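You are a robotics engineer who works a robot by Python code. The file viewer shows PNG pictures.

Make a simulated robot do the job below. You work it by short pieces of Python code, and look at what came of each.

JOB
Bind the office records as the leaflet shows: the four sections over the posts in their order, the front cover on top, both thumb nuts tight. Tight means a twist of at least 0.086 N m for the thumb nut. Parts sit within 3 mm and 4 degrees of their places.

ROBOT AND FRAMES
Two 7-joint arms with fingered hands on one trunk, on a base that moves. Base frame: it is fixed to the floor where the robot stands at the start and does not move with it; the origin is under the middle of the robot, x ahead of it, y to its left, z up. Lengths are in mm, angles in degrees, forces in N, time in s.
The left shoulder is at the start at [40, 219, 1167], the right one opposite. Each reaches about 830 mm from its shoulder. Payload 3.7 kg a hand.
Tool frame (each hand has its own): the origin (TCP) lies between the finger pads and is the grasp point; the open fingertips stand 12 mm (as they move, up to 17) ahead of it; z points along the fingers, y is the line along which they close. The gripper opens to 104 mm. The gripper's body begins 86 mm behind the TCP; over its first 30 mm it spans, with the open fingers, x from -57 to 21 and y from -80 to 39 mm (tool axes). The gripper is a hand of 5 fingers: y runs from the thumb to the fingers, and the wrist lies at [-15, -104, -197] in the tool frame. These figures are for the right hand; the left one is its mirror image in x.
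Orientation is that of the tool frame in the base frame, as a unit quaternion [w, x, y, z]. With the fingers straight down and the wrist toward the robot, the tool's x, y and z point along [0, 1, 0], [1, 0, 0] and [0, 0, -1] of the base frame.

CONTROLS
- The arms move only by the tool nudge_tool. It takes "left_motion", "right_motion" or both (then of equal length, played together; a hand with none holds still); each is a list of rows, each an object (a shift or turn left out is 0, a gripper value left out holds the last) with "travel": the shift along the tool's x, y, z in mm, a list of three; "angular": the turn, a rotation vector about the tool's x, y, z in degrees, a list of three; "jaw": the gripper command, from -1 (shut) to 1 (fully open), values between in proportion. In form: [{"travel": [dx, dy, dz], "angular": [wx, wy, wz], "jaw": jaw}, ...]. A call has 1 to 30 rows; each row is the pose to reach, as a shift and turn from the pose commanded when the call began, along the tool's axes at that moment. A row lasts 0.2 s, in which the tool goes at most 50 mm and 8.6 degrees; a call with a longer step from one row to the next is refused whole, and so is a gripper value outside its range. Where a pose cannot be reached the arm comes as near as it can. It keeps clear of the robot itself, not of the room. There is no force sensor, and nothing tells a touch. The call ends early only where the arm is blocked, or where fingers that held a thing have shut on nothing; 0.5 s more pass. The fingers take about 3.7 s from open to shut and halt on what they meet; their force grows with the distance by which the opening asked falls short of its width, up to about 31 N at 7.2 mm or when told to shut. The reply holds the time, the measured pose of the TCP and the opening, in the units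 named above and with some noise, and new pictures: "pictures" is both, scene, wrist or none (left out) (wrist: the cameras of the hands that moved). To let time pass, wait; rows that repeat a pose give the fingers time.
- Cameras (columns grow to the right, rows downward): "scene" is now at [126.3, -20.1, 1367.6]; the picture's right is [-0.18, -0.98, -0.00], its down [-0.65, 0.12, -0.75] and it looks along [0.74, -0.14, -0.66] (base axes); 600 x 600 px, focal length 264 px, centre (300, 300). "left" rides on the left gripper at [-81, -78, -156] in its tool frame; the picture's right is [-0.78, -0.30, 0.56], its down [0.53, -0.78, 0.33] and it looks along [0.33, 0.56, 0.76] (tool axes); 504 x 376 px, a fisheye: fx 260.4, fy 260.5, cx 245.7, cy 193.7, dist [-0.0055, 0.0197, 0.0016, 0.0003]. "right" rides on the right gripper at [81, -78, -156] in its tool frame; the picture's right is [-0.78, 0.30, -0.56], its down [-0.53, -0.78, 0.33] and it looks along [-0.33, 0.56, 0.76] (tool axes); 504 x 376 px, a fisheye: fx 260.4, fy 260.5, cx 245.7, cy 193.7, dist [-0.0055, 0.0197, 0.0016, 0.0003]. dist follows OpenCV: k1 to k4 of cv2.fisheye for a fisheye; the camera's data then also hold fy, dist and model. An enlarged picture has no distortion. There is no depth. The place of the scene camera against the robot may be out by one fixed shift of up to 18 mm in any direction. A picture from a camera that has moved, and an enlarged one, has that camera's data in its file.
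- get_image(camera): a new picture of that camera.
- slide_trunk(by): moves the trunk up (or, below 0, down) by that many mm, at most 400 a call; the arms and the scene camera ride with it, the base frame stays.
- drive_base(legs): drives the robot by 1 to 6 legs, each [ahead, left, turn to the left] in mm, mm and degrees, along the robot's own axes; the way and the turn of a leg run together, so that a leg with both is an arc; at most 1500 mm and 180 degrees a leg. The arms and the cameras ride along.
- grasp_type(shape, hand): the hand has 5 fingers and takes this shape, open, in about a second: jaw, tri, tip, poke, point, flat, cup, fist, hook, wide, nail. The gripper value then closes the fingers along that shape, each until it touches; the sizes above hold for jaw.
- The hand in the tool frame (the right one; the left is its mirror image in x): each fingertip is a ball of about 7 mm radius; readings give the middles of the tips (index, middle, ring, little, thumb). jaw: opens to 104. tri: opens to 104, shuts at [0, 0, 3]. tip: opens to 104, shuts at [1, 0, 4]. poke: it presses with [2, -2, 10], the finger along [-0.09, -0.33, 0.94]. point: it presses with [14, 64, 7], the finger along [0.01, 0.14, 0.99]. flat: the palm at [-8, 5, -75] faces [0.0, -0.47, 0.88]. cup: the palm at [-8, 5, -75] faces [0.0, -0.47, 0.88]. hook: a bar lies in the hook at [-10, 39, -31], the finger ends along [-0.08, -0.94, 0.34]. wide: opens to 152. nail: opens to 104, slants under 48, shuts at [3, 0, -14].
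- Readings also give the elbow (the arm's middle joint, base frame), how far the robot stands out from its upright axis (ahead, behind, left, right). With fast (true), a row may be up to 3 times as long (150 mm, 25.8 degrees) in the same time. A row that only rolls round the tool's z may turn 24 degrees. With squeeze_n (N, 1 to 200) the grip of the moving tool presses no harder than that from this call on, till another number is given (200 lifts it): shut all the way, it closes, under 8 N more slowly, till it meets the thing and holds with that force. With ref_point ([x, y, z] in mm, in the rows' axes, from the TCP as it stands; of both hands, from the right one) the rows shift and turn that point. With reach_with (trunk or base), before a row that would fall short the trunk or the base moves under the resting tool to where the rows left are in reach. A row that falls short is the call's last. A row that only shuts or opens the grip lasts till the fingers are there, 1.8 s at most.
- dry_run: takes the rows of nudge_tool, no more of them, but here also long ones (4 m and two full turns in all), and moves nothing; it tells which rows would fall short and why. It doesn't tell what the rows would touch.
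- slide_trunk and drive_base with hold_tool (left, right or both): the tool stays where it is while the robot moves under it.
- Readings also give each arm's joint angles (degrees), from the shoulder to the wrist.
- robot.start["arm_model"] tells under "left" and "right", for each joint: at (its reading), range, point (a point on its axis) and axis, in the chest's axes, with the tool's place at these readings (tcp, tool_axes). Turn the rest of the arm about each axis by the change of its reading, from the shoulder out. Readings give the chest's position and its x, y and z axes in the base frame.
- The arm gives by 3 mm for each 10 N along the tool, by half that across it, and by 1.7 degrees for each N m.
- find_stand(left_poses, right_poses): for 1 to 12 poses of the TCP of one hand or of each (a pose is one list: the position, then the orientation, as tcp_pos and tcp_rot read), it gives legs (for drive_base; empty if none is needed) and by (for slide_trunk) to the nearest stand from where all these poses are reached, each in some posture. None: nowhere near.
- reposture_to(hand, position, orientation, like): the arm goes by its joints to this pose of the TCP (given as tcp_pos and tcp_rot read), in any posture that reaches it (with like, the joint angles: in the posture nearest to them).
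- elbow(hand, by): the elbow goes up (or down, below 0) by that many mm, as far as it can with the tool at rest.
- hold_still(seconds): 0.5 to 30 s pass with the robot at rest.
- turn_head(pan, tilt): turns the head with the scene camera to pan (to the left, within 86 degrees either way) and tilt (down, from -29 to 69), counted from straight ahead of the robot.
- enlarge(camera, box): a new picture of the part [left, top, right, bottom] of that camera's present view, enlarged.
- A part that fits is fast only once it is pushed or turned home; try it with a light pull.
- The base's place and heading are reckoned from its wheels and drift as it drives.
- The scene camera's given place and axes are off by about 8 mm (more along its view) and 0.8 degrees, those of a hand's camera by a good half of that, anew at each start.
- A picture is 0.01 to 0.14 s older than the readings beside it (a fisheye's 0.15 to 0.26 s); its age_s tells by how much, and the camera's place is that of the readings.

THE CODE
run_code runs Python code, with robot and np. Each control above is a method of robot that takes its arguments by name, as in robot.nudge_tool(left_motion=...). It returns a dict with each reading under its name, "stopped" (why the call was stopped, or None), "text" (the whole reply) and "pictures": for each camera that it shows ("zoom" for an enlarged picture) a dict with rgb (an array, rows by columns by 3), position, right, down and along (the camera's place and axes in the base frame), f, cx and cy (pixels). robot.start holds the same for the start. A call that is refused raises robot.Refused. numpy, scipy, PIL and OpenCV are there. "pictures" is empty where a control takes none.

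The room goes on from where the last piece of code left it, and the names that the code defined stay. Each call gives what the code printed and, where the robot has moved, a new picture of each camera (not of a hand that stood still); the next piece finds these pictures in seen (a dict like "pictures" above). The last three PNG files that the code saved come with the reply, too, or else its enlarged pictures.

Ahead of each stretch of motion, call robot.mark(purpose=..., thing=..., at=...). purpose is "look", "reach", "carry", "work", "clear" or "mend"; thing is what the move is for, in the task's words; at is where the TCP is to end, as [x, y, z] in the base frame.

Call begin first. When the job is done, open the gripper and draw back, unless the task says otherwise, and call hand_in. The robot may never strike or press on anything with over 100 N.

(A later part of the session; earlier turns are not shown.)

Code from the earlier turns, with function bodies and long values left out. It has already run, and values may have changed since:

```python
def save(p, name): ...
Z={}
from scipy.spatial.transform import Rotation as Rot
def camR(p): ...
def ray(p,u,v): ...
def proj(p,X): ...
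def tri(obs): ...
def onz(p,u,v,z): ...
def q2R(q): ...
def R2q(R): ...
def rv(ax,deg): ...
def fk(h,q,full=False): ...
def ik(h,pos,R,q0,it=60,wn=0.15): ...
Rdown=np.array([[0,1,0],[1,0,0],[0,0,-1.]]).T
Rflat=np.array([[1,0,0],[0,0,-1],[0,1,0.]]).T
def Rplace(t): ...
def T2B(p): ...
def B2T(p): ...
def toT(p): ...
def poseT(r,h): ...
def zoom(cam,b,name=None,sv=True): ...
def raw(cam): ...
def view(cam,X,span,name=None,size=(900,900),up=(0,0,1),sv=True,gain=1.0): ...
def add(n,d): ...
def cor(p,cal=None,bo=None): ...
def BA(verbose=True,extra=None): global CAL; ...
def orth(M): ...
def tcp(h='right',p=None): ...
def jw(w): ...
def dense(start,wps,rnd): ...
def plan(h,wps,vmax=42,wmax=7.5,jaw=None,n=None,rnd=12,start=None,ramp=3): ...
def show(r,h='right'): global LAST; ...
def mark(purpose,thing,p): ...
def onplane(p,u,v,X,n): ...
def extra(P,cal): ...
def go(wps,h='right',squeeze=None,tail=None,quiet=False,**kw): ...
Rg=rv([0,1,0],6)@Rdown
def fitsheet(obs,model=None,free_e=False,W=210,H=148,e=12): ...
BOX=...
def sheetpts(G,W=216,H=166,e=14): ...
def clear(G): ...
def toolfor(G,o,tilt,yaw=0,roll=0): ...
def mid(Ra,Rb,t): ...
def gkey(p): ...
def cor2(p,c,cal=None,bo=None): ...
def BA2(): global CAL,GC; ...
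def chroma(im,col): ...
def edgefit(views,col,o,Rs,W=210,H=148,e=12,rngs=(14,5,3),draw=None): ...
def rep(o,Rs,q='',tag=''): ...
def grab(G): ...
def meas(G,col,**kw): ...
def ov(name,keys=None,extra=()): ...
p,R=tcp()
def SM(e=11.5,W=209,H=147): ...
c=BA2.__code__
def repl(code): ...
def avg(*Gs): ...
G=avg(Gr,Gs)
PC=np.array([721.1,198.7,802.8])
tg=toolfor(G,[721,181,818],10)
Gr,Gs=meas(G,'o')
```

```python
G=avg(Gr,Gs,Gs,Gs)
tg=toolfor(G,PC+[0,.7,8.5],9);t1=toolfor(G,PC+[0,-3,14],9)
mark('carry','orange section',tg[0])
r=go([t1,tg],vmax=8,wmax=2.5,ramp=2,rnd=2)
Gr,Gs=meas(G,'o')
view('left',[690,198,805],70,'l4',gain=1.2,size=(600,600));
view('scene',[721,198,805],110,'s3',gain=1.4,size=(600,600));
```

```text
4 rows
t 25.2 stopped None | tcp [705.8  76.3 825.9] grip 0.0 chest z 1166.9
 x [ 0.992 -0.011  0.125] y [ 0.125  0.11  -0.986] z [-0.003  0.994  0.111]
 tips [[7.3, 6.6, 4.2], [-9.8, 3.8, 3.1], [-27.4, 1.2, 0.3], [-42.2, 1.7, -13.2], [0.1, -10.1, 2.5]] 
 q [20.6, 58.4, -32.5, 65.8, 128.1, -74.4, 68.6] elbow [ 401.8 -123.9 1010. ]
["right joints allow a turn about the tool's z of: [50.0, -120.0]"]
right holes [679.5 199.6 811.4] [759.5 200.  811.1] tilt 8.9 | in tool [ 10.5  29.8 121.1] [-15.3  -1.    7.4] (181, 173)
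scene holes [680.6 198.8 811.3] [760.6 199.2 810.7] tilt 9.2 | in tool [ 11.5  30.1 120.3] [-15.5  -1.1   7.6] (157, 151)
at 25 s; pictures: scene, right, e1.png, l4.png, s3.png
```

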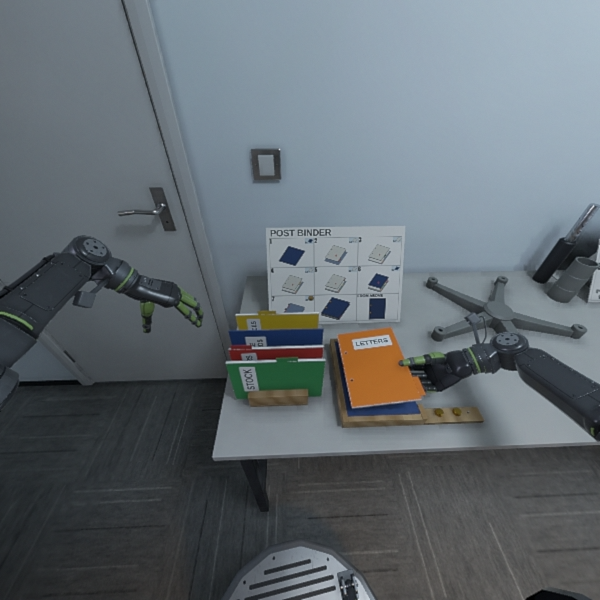

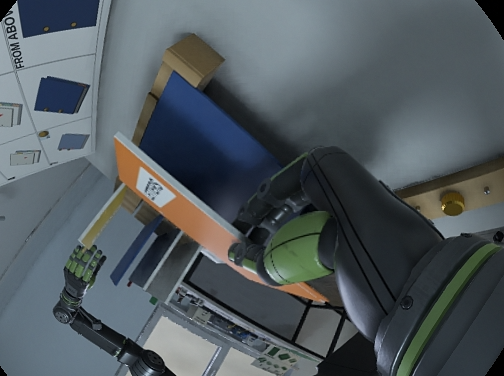

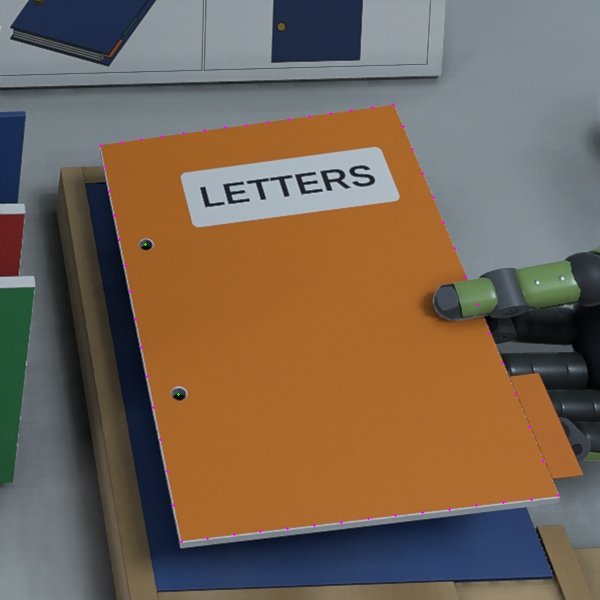

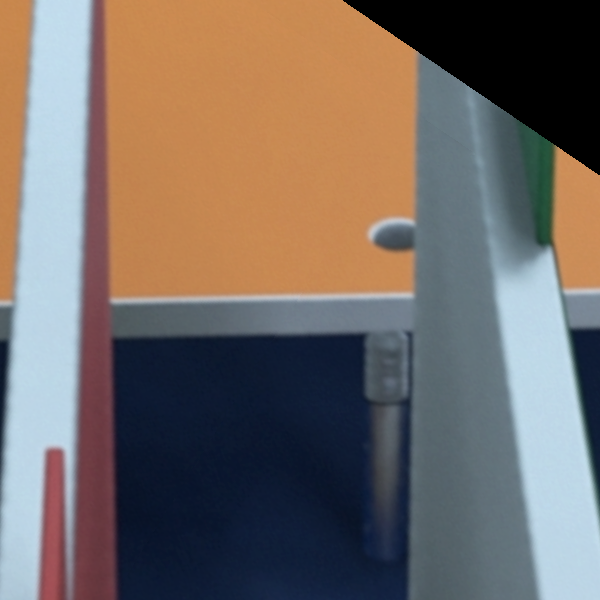

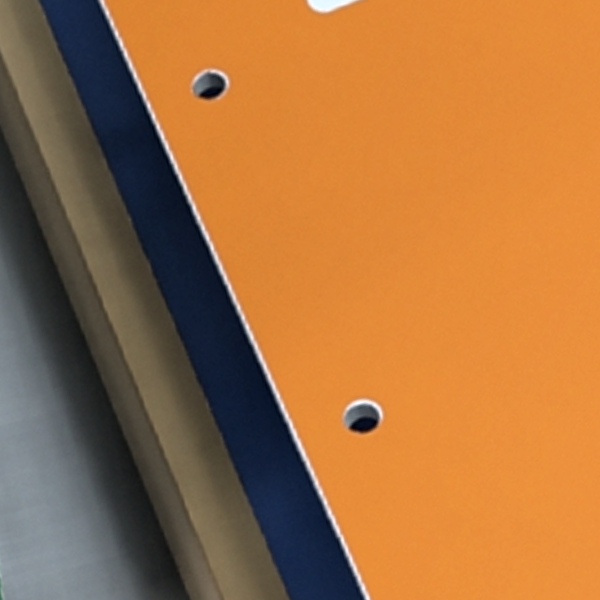

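```python
pg=np.array([787.5,357.6,884.6])
HP={}
for k,uv,x in [('iPIPc',(286,368),14),('iPIPo',(241,366),14),('iDIPc',(360,495),13),('iDIPo',(321,495),13),('mPIPo',(210,350),-2),('iMCPo',(178,90),12),('imid',(285,435),6),('idist',(385,560),6),('lPIPo',(367,200),-35),('lDIPo',(409,298),-35),('thIPo',(592,455),9),('thMCPo',(677,240),0),('thtip',(560,565),0),('thmid',(625,360),0)]:
    HP[k]=Rg.T@(onplane(Z['l3'],*uv,pg+Rg[:,0]*x,Rg[:,0])-pg);print(k,HP[k])
G=avg(Gr,Gs)
for tl,z in [(9,797.5),(12,797.5),(12,795)]:
    p,R=toolfor(G,[721.2,199.4,z],tl);print(tl,z,p,[p+R@HP[k] for k in ['iDIPo','imid','iPIPo','mPIPo','lPIPo','iMCPo']])
```

```text
iPIPc [ 14.   24.9 -34.1]
iPIPo [ 14.   32.8 -34.6]
iDIPc [ 13.   15.3 -10.9]
iDIPo [ 13.   22.2 -10.8]
mPIPo [ -2.   44.6 -31.5]
iMCPo [ 12.   37.4 -80.7]
imid [  6.   29.9 -18.9]
idist [ 6.  14.7  4.5]
lPIPo [-35.   23.6 -48.1]
lDIPo [-35.   17.8 -29.2]
thIPo [  9.  -24.  -16.6]
thMCPo [  0.  -38.8 -50.2]
thtip [  0.  -14.7   7.9]
thmid [ -0.  -28.9 -29.8]
9 797.5 [706.3  76.3 812. ] [array([722.1,  67.8, 790.6]), array([716.1,  60.8, 781.3]), array([724.4,  45.4, 777.7]), array([710.1,  50. , 764.3]), array([674.6,  31.7, 778.8]), array([723. ,   0.1, 767.7])]
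12 797.5 [706.3  77.2 818.4] [array([722.1,  67.6, 797.5]), array([716.1,  60.1, 788.5]), array([724.4,  44.6, 785.8]), array([710.1,  48.4, 772.2]), array([674.6,  31. , 787.6]), array([723. ,  -1.2, 778.2])]
12 795 [706.3  77.2 815.9] [array([722.1,  67.6, 795. ]), array([716.1,  60.1, 786. ]), array([724.4,  44.6, 783.3]), array([710.1,  48.4, 769.7]), array([674.6,  31. , 785.1]), array([723. ,  -1.2, 775.7])]
at 25 s; pictures: none, as the robot has not moved
```

```python
t1=toolfor(G,[721.3,199.5,809],10,yaw=-.2);tg=toolfor(G,[721.3,199.3,799],12,yaw=-.2)
mark('carry','orange section',tg[0])
r=go([t1,tg],vmax=2.5,wmax=.8,ramp=2,rnd=0)
Gr,Gs=meas(G,'o')
view('left',[690,198,805],70,'l4',gain=1.2,size=(600,600));
view('scene',[721,198,805],110,'s3',gain=1.4,size=(600,600));
```

```text
5 rows
t 26.4 stopped None | tcp [705.7  77.6 820.3] grip 0.1 chest z 1166.9
 x [ 0.992 -0.013  0.128] y [ 0.129  0.065 -0.99 ] z [0.005 0.998 0.066]
 tips [[7.2, 7.4, 4.4], [-11.1, 5.0, 2.8], [-27.4, 1.2, 0.3], [-42.2, 1.7, -13.2], [0.4, -8.8, 2.9]] 
 q [20.2, 59.3, -33.0, 67.9, 126.3, -72.0, 70.1] elbow [ 399.6 -126.  1012.4]
["right joints allow a turn about the tool's z of: [50.0, -120.0]"]
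right holes [680.4 200.9 803.7] [760.4 200.5 801.8] tilt 9.9 | in tool [ 10.7  27.2 121.7] [-13.7  -0.9   8.7] (180, 175)
scene holes [681.2 199.5 803.4] [761.2 199.3 801.1] tilt 10.4 | in tool [ 11.5  27.7 120.4] [-14.2  -1.2   9. ] (156, 149)
at 26 s; pictures: scene, right, e1.png, l4.png, s3.png
```

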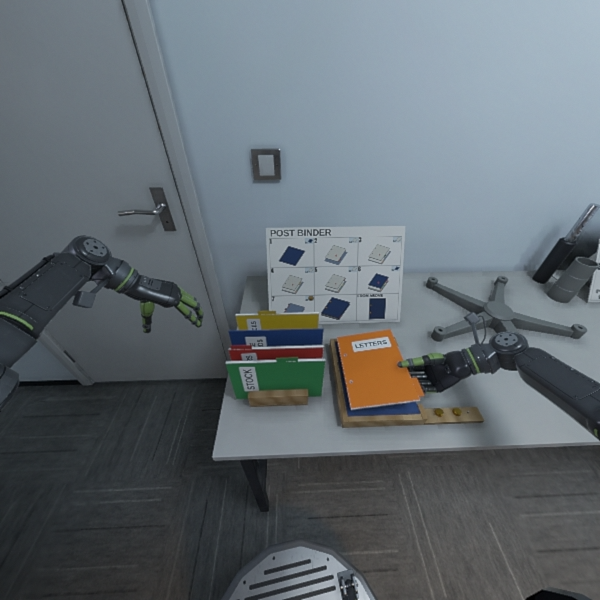

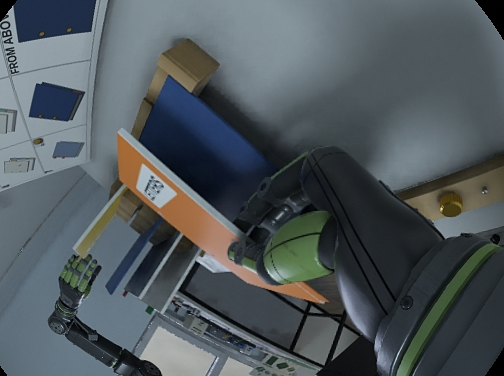

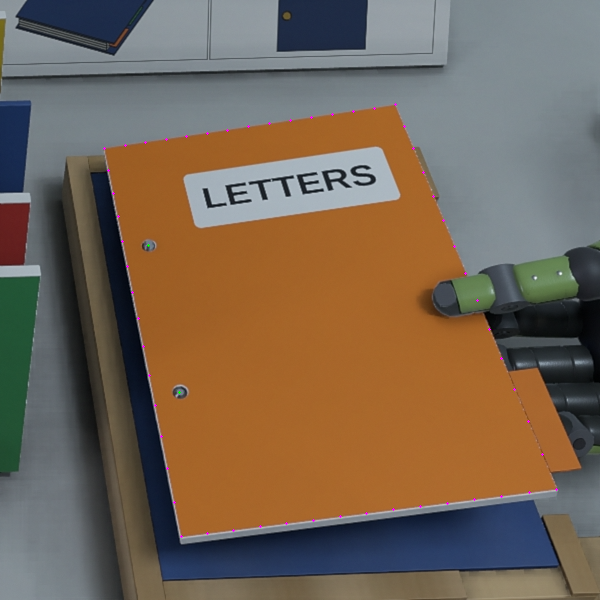

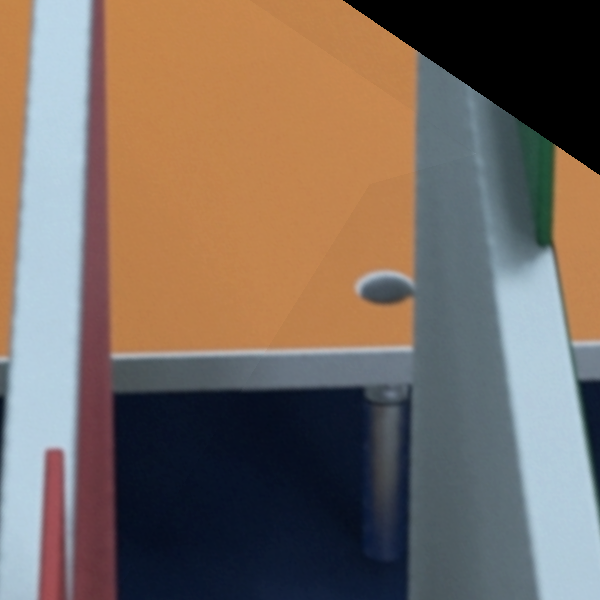

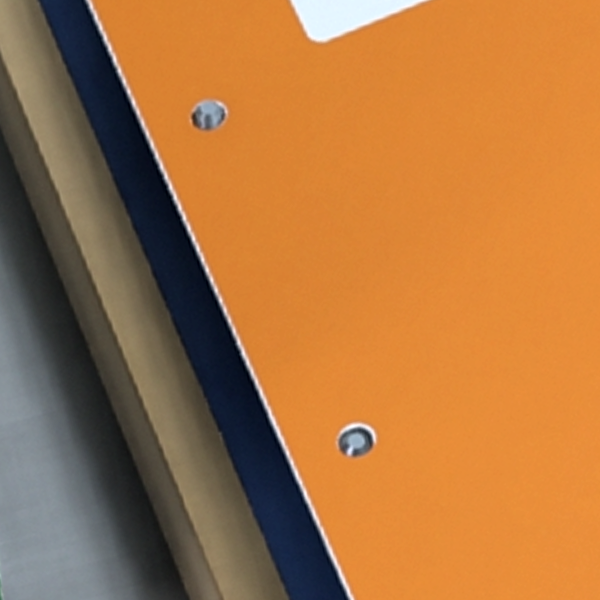

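```python
p,R=tcp()
tg=(p+[0,-.7,-6],rv([1,0,0],-7)@R)
mark('carry','orange section',tg[0])
r=go([tg],vmax=3,wmax=2,ramp=2)
Gr,Gs=meas(avg(Gr,Gs),'o')
view('scene',[722,130,800],300,'s3',gain=1.4);
```

```text
5 rows
t 27.7 stopped None | tcp [704.7  78.1 813.5] grip 0.4 chest z 1165.5
 x [0.991 0.003 0.131] y [ 0.131 -0.062 -0.989] z [ 0.005  0.998 -0.062]
 tips [[7.2, 7.4, 4.4], [-11.2, 4.2, 3.2], [-27.4, 1.2, 0.3], [-42.2, 1.7, -13.2], [0.5, -9.7, 2.3]] 
 q [21.1, 62.0, -35.2, 73.3, 120.3, -67.7, 75.5] elbow [ 400.  -132.9 1022.8]
["right joints allow a turn about the tool's z of: [60.0, -130.0]"]
right holes [679.5 200.4 790.8] [759.4 199.7 787.7] tilt 12.8 | in tool [ 11.8  18.3 123.4] [-9.2 -0.7  9.8] (171, 169)
scene holes [681.1 199.7 793.9] [761.1 199.4 790.5] tilt 11.7 | in tool [ 13.8  15.6 122.7] [-8.1 -0.9  9.9] (156, 153)
at 28 s; pictures: scene, right, e2.png, e1.png, s3.png
```

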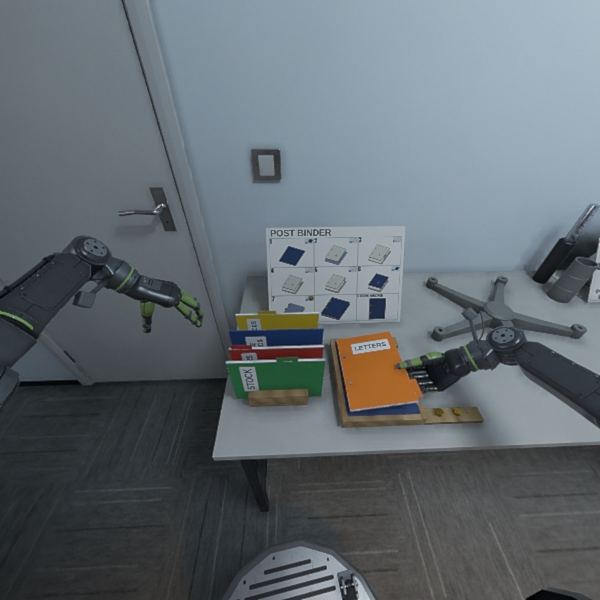

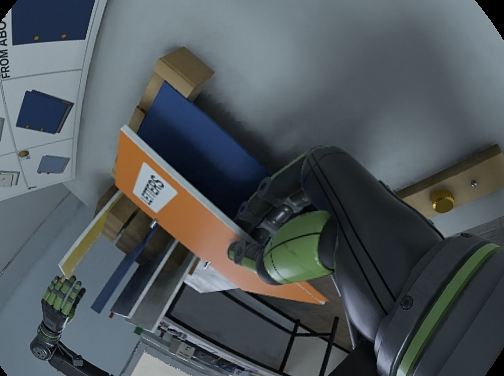

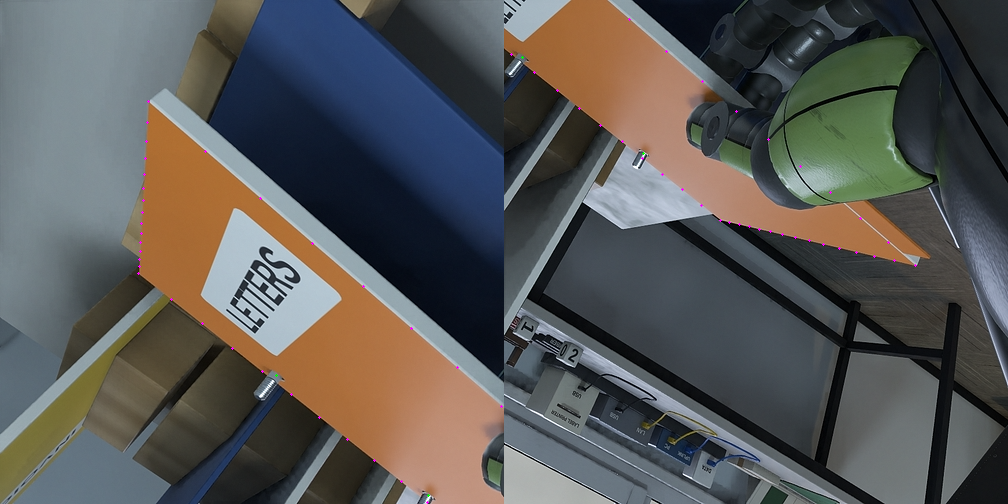

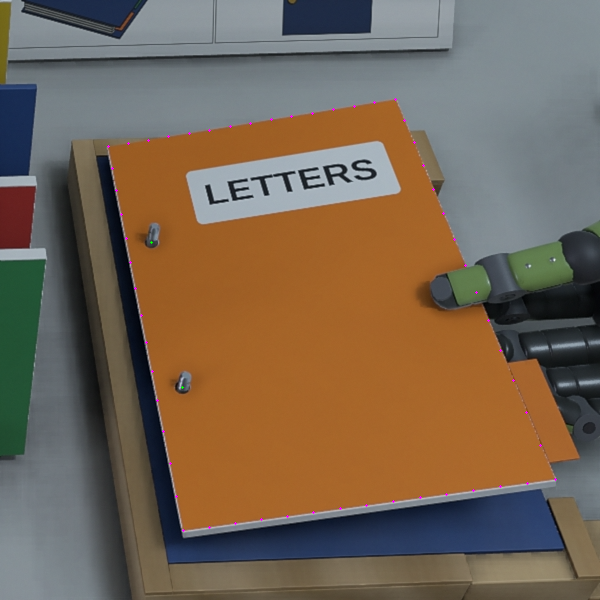

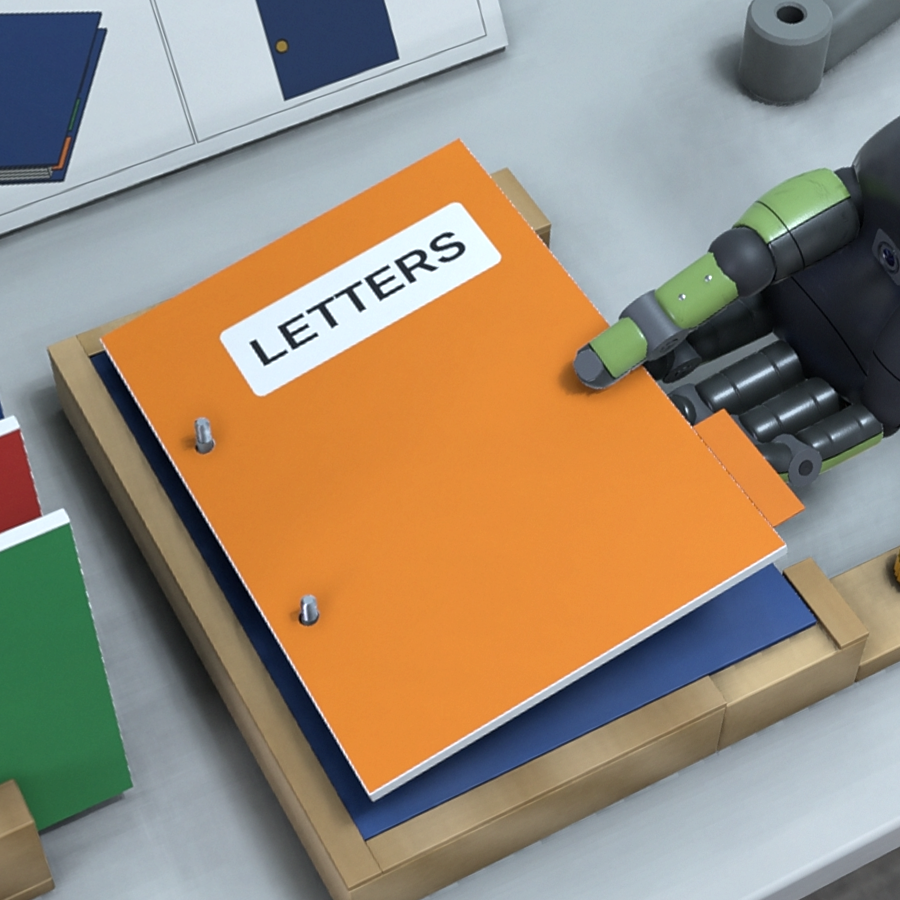

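```python
p,R=tcp()
def release(z1,z2,v2,vend,w=14,pitch=12):
    p,R=tcp();Rr=Rplace(pitch)
    rows=[];P=[(p+[0,0,0.3],mid(R,Rr,.3)),([p[0],p[1]-.5,(p[2]+z1)/2],mid(R,Rr,.65)),([p[0],p[1]-2,z1],Rr)]
    a=np.array([p[0],p[1]-2,z1]);b=np.array([p[0],v2,z2]);c=np.array([p[0],vend,z2+3])
    P+=[(a+(b-a)*t,Rr) for t in (.2,.45,.72,1)]+[(b+(c-b)*t,Rr) for t in (.25,.6,1)]
    for q,Rq in P: rows.append({'travel':[float(x) for x in R.T@(np.array(q)-p)],'angular':[float(x) for x in np.degrees(Rot.from_matrix(R.T@Rq).as_rotvec())],'jaw':jw(w)})
    r=robot.nudge_tool(right_motion=rows);show(r);return r
mark('clear','orange section',[p[0],25,804])
r=release(812,801,55,25)
view('scene',[722,130,790],300,'s3',gain=1.4);
view('left',[730,190,790],280,'l4',gain=1.2,size=(1000,500));
```

```text
t 30.1 stopped None | tcp [707.3  23.2 804.8] grip 15.4 chest z 1166.5
 x [ 1.    -0.006  0.003] y [ 0.002 -0.207 -0.978] z [ 0.006  0.978 -0.207]
 tips [[6.0, 14.7, 4.2], [-11.0, 12.8, 4.3], [-27.8, 14.4, -0.3], [-43.0, 15.9, -12.5], [0.4, -14.9, 3.1]] 
 q [28.2, 64.3, -40.5, 66.5, 115.0, -75.3, 80.1] elbow [ 410.8 -136.4 1043.9]
["right joints allow a turn about the tool's z of: [40.0, -120.0]"]
at 30 s; pictures: scene, right, s3.png, l4.png
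```

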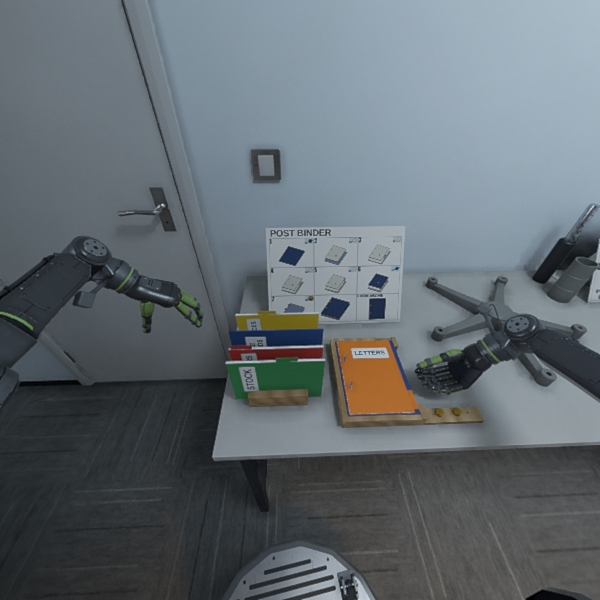

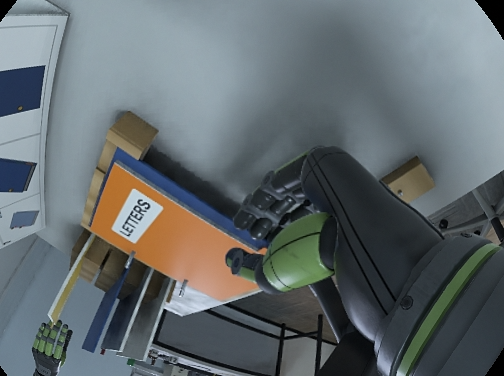

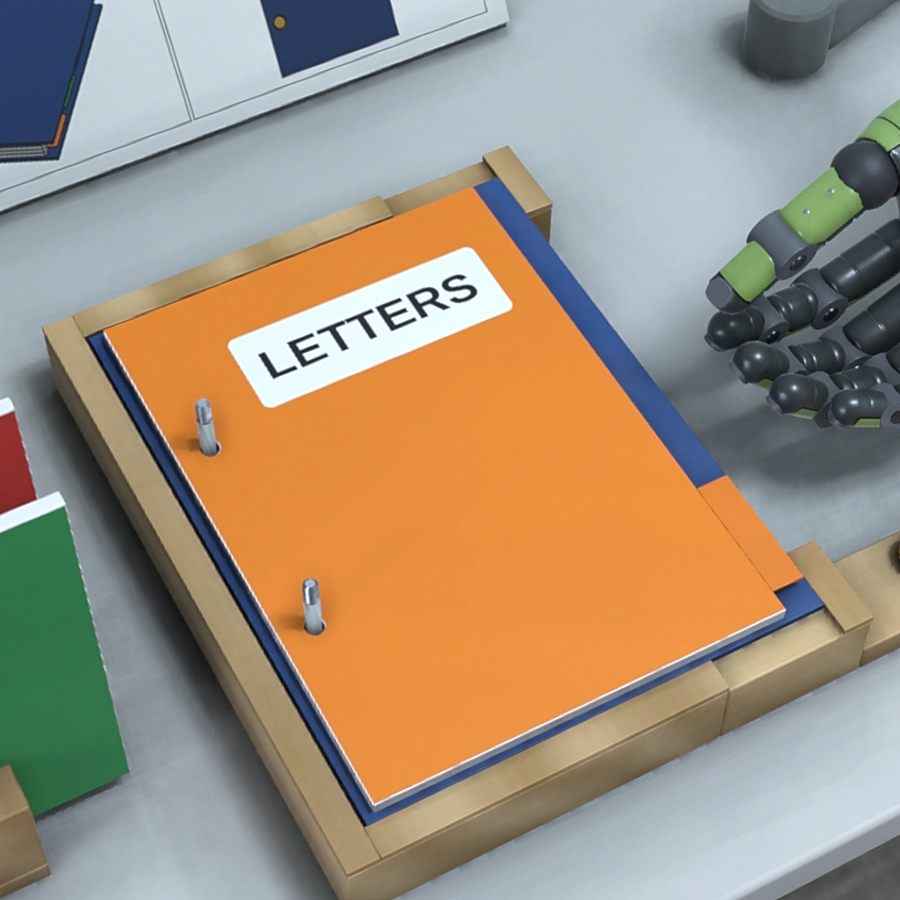

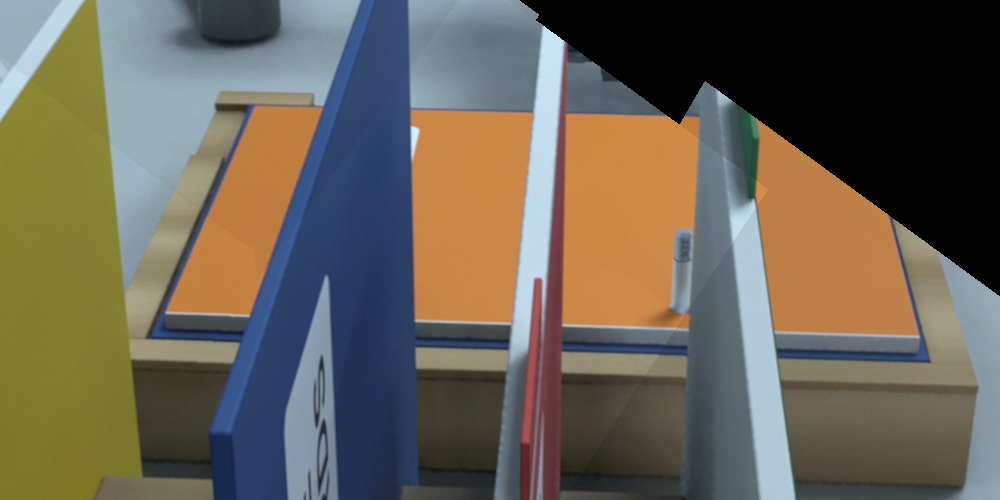

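```python
def lying(col,z,**kw):
    vs=cor(zoom('scene',[325,325,435,435]))
    a=edgefit([vs],col,np.array([721,198.7,z]),Rflat,draw='e1.png',**kw);rep(*a,'lying '+col);return a
lying('o',778.5)
print('posts',onz(cor(Z['s3']),310,582.5,802.8),onz(cor(Z['s3']),203.5,402.5,802.8))
HAND=np.array([(x,y,z) for x in (-58,-30,0,20) for y,z in [(22,10),(-22,10),(50,-32),(42,-85),(-42,-50),(40,-116),(-80,-116)]]+[(81+a,-78+b,-156+c) for a in(-25,25) for b in(-25,25) for c in(-25,25)],float)
def clear(G=None):
    g=HAND if G is None else np.vstack([sheetpts(G),HAND]);Pk,Rk=plan.last;out=[]
    for p,R in zip(Pk,Rk):
        X=p+g@R.T
        d={k:np.linalg.norm(np.maximum(0,np.maximum(np.array(a)-X,X-np.array(b))),axis=1).min() for k,(a,b) in BOX.items()}
        k=min(d,key=d.get);out.append('%s %.0f'%(k,d[k]))
    print(out)
p,R=tcp();Rg=rv([0,1,0],-5)@Rdown
wps=[([705,40,880],mid(R,Rg,.15)),([690,215,990],mid(R,Rg,.65)),([678,371,960],Rg),([678,371,922],Rg)]
rows=plan('right',wps,rnd=20,jaw=jw(11));clear();print(len(rows))
print(robot.dry_run(right_motion=rows)['text'])
```

```text
lying o holes [679.9 198.4 779.8] [759.9 197.9 779.6] tilt -0.0 | in tool [ 11.6 -11.7 176.5] [12.   0.   0.3] (151, 151)
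posts [681.4 198.  802.8] [761.1 197.5 802.8]
['tray 18', 'tray 35', 'tray 61', 'tray 79', 'tray 91', 'tray 103', 'tray 116', 'green 111', 'green 97', 'blue 88', 'red 80', 'red 72', 'red 62', 'green 54', 'green 48', 'green 45', 'red 42', 'red 22', 'red 13']
19
every row is in reach
right fingertips at the last pose, as now bent (base frame): [[788.0, 1.0, 917.0], [780.0, -14.0, 917.0], [773.0, -29.0, 921.0], [766.0, -43.0, 934.0], [760.0, 9.0, 915.0]]
at 30 s; pictures: scene, e1.png
```

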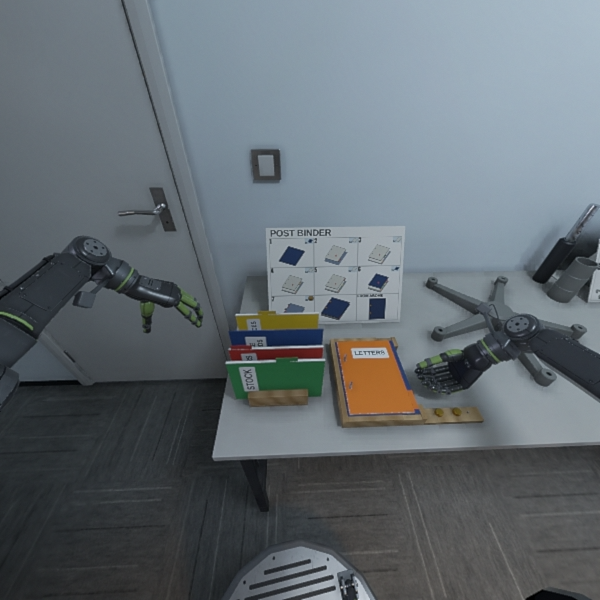

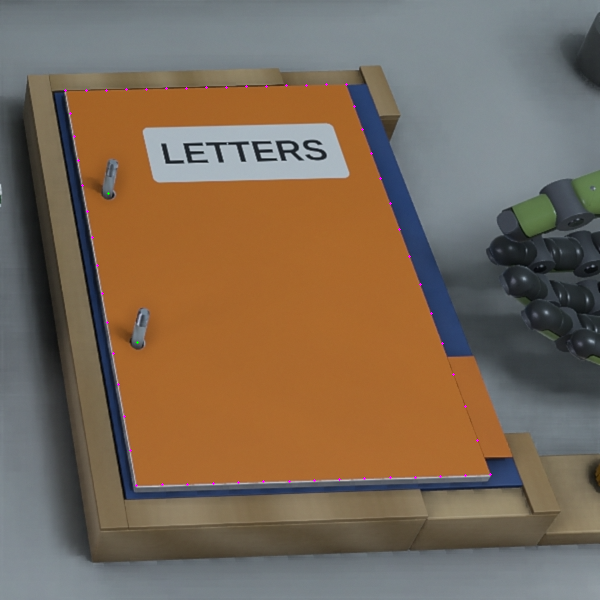

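```python
mark('reach','green section',wps[-1][0])
r=go(wps,rnd=20,jaw=jw(11))
view('left',[679,371,905],150,'l3',gain=1.4,size=(700,700));ov('l3')
view('right',[679,371,900],150,'r3',up=(1,0,1),gain=1.3,size=(700,700));ov('r3',extra=[(677,v,896.5) for v in range(330,460,10)])
```

```text
19 rows
t 34.7 stopped None | tcp [676.1 371.  920.1] grip 9.1 chest z 1166.6
 x [ 0.001  1.    -0.007] y [ 0.996 -0.001  0.084] z [ 0.084 -0.007 -0.996]
 tips [[6.0, 12.2, 4.5], [-11.3, 12.5, 4.2], [-27.7, 12.8, 0.6], [-43.0, 14.7, -12.9], [-0.3, -13.3, 3.5]] 
 q [72.5, 22.3, -83.2, 116.8, 33.1, -102.6, 93.0] elbow [ 589.3   64.4 1077.2]
["right joints allow a turn about the tool's z of: [80.0, -250.0]"]
at 35 s; pictures: scene, right, l3.png, r3.png
```

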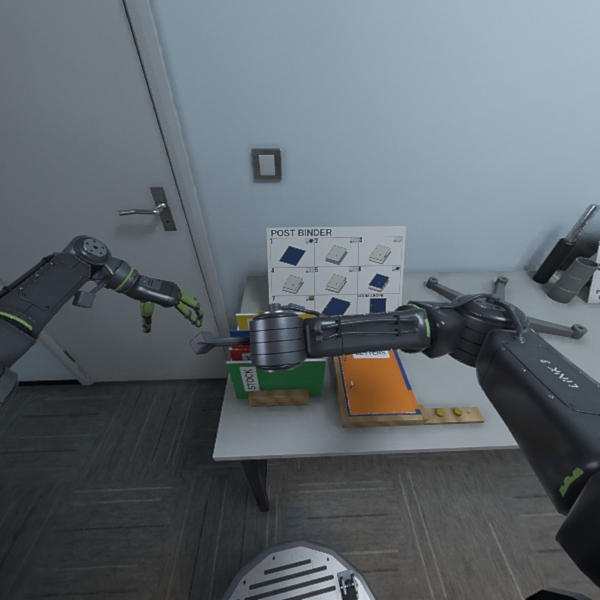

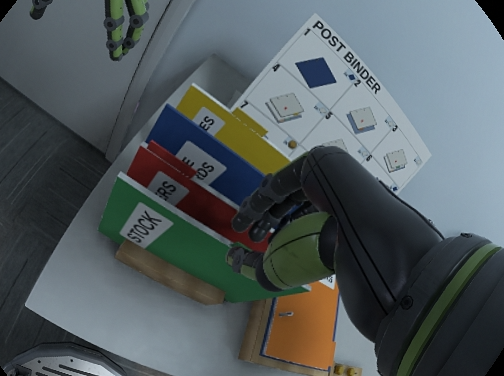

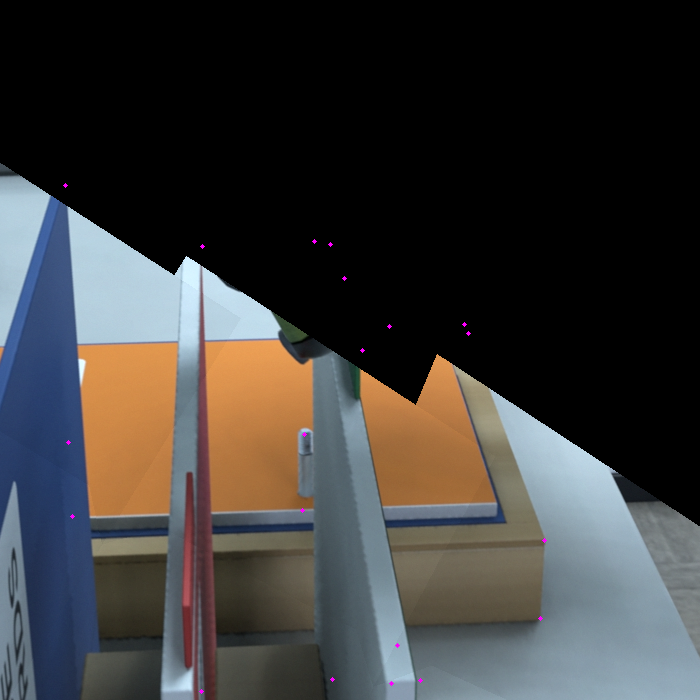

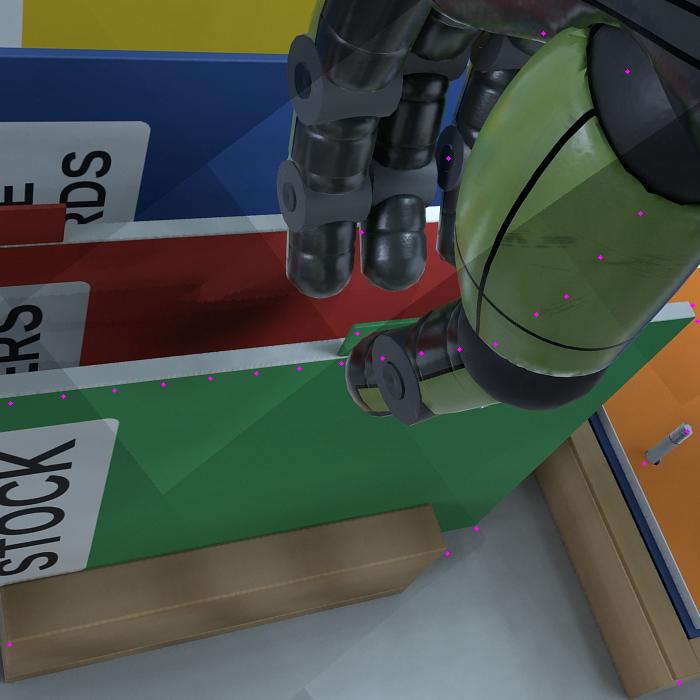

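```python
mark('reach','green section',[680,371,886])
r=go([([680,371,908],Rg),([680,371,886],Rg)],vmax=12,ramp=2,rnd=3,tail=[-1],squeeze=20)
view('right',[679,371,890],150,'r3',up=(1,0,1),gain=1.3,size=(700,700));
BOX.pop('green');BOX['stack']=([613,50,742],[830,212,780])
p,R=tcp()
G=(np.array([0,10,125.]),rv([1,0,0],-5)@rv([0,0,1],8))
Gd=(np.array([-2,21,123.]),Rot.from_rotvec(np.radians([-11,0,8])).as_matrix())
tg=toolfor(Gd,[721,176,832],9);print(tg[0])
wps=[(p+[0,0,60],Rdown),([675,300,1010],Rdown),([690,170,1040],mid(Rdown,tg[1],0.22)),([712,65,975],mid(Rdown,tg[1],0.6)),tg]
rows=plan('right',wps,rnd=18);clear(G);clear(Gd);print(len(rows))
print(robot.dry_run(right_motion=rows)['text'])
```

```text
5 rows
t 36.7 stopped None | tcp [681.7 369.6 885.8] grip 0.0 chest z 1166.7
 x [-0.002  1.    -0.002] y [0.996 0.002 0.091] z [ 0.091 -0.002 -0.996]
 tips [[6.0, 6.4, 4.2], [-10.8, 5.9, 3.4], [-27.8, 6.0, 1.0], [-42.6, 5.6, -11.8], [0.0, -9.4, 2.5]] 
 q [69.7, 23.0, -87.1, 114.8, 28.5, -98.0, 94.3] elbow [ 579.7   63.  1063. ]
["right joints allow a turn about the tool's z of: [80.0, -250.0]"]
[721.7  52.3 848.8]
['red 0', 'red 0', 'red 2', 'red 5', 'red 6', 'red 4', 'red 0', 'red 11', 'red 13', 'red 11', 'red 14', 'blue 12', 'blue 19', 'blue 31', 'blue 41', 'blue 47', 'blue 53', 'p1 55', 'p1 48', 'p1 41', 'tray 29', 'tray 22']
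['red 0', 'red 0', 'red 0', 'red 0', 'red 0', 'red 0', 'red 0', 'red 4', 'red 10', 'red 11', 'blue 8', 'blue 9', 'blue 22', 'blue 38', 'blue 49', 'blue 54', 'p1 55', 'p1 46', 'p1 37', 'p1 29', 'p1 25', 'tray 22']
22
every row is in reach
right fingertips at the last pose, as now bent (base frame): [[668.0, -297.0, 842.0], [653.0, -289.0, 840.0], [637.0, -283.0, 837.0], [618.0, -288.0, 835.0], [660.0, -294.0, 856.0]]
at 37 s; pictures: scene, right, r3.png
```

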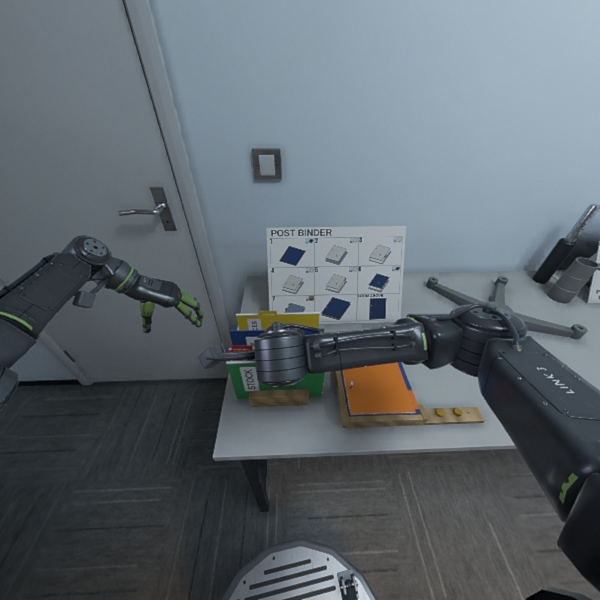

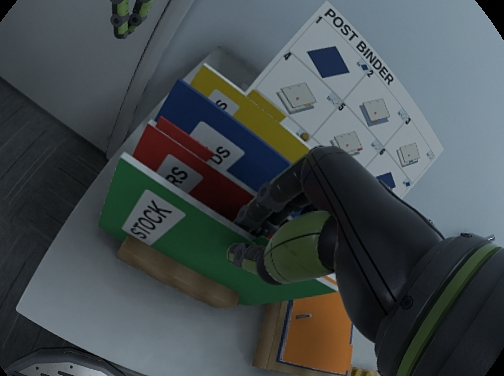

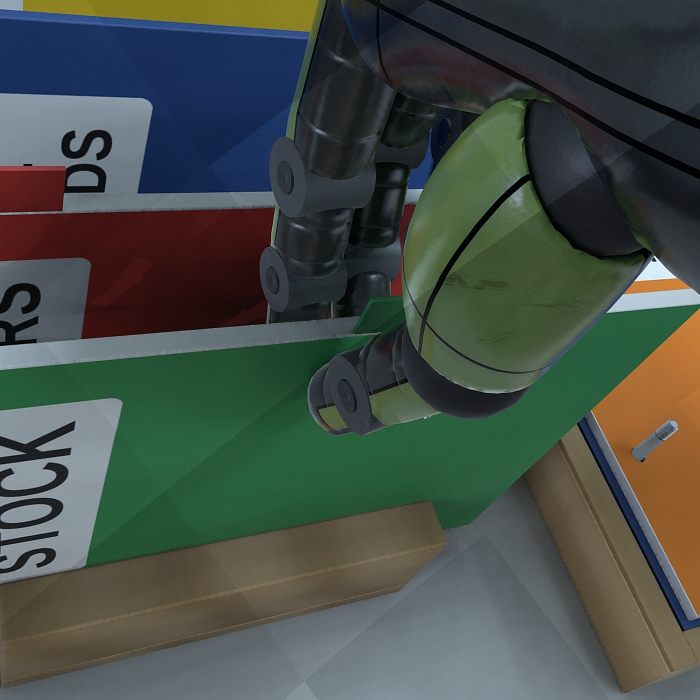

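```python
wps=[(p+[0,0,60],Rdown),([662,300,1015],Rdown),([680,170,1045],mid(Rdown,tg[1],0.22)),([710,65,975],mid(Rdown,tg[1],0.6)),tg]
mark('carry','green section',tg[0])
r=go(wps,rnd=18,ramp=4)
view('scene',[722,120,820],330,'s3',gain=1.4)
Gr,Gs=meas(Gd,'g')
```

```text
23 rows
t 42.6 stopped None | tcp [718.9  55.7 846.5] grip 0.0 chest z 1165.7
 x [0.99  0.011 0.14 ] y [ 0.14   0.039 -0.989] z [-0.017  0.999  0.037]
 tips [[7.0, 5.9, 4.4], [-11.0, 6.3, 4.1], [-27.2, 5.0, 0.3], [-41.7, 5.6, -13.2], [0.6, -7.8, 2.9]] 
 q [36.9, 66.3, -56.2, 65.0, 138.6, -71.0, 65.1] elbow [ 421.1 -138.6 1058.8]
["right joints allow a turn about the tool's z of: [40.0, -120.0]"]
right holes [664.9 171.7 830.6] [744.  182.7 836.3] tilt 7.9 | in tool [-14.7  15.6 121.1] [-9.2 -7.4  3.6] (174, 173)
scene holes [665.9 169.8 832.1] [745.  180.9 837.4] tilt 7.8 | in tool [-13.5  14.4 119.3] [-9.2 -7.5  3.9] (148, 147)
at 43 s; pictures: scene, right, s3.png, e2.png, e1.png
```

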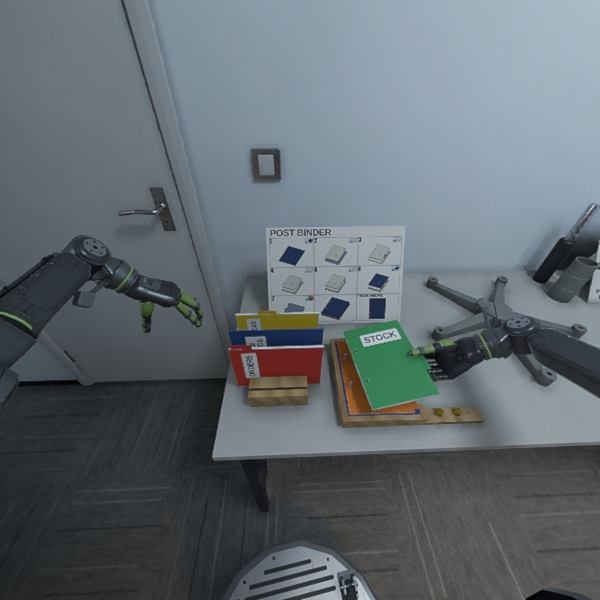

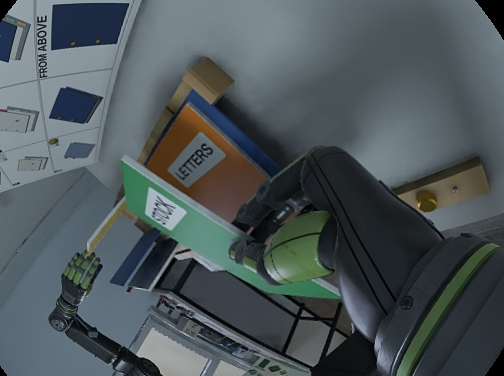

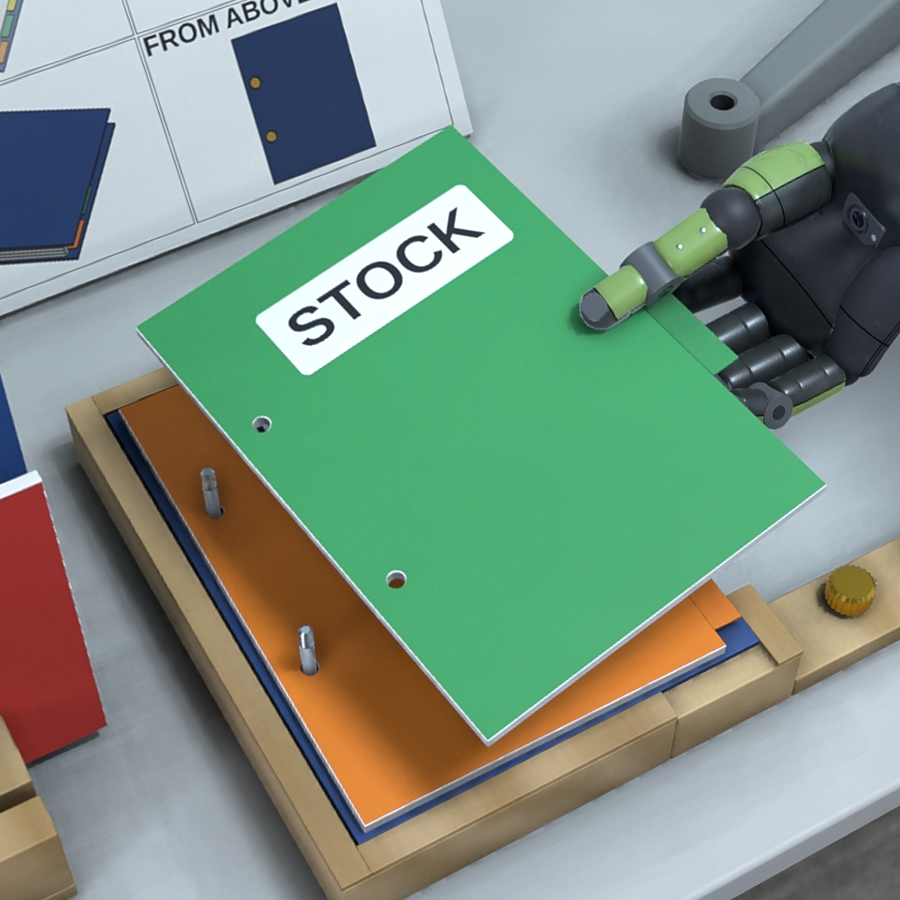

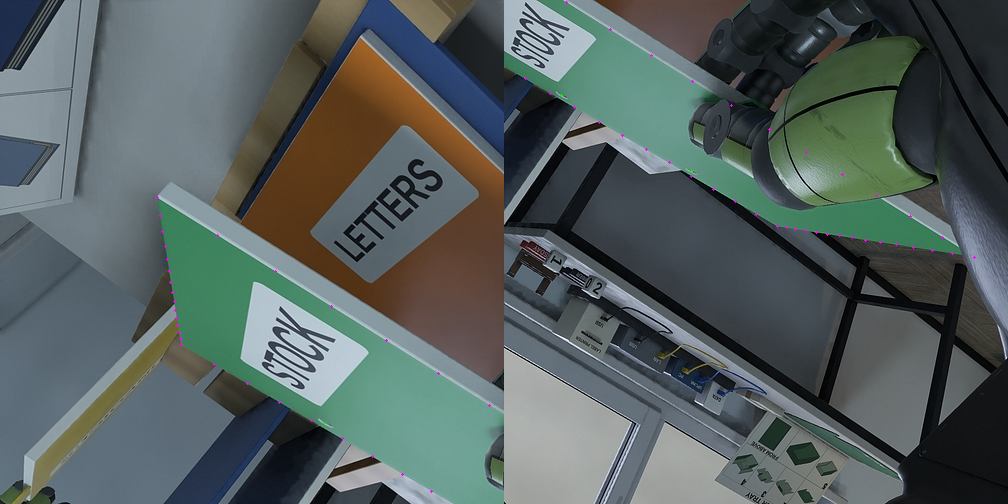

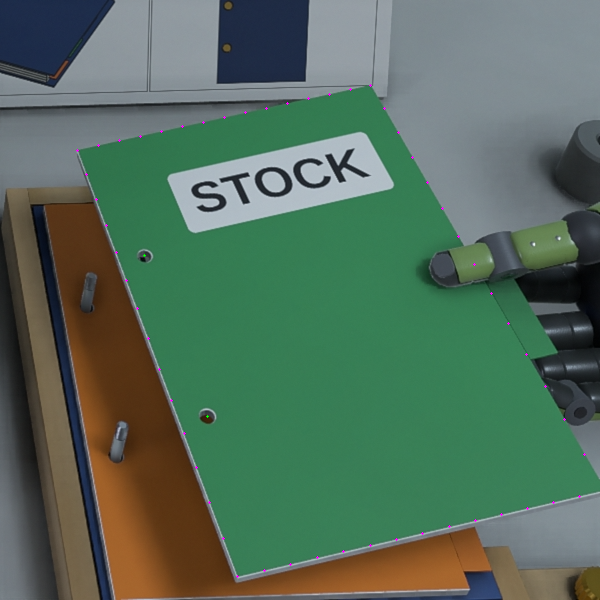

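```python
P1=onz(cor(Z['s3']),305.7,630,802.8);P2=onz(cor(Z['s3']),208,472,802.8);print(P1,P2)
PC=(P1+P2)/2;PY=np.degrees(np.arctan2(P2[1]-P1[1],P2[0]-P1[0]))
G=avg(Gr,Gs,Gs)
t1=toolfor(G,PC+[0,-3,17],9,yaw=PY);tg=toolfor(G,PC+[0,.7,9.5],9,yaw=PY)
mark('carry','green section',tg[0])
r=go([t1,tg],vmax=9,wmax=2.5,ramp=3,rnd=2,tail=[-1])
Gr,Gs=meas(G,'g')
view('left',[690,198,805],70,'l4',gain=1.2,size=(600,600));
```

```text
[681.  198.  802.8] [760.9 197.8 802.8]
8 rows
t 44.4 stopped None | tcp [720.5  76.5 827.2] grip 0.0 chest z 1165.7
 x [ 0.989 -0.129  0.073] y [ 0.075  0.006 -0.997] z [0.128 0.992 0.016]
 tips [[7.0, 5.9, 4.4], [-11.0, 6.3, 4.1], [-27.2, 5.0, 0.3], [-41.7, 5.6, -13.2], [0.6, -7.8, 2.9]] 
 q [32.8, 68.3, -57.1, 74.1, 139.0, -58.4, 74.2] elbow [ 414.7 -146.9 1058.5]
["right joints allow a turn about the tool's z of: [60.0, -140.0]"]
right holes [682.9 199.1 812.4] [762.9 198.7 812.5] tilt 8.5 | in tool [-14.5  15.6 121.5] [-9.1 -7.4  3.7] (174, 174)
scene holes [682.5 199.5 814.6] [762.5 199.  814.2] tilt 8.6 | in tool [-14.8  13.6 121.8] [-9.2 -7.4  4.1] (151, 150)
at 44 s; pictures: scene, right, e2.png, e1.png, l4.png
```

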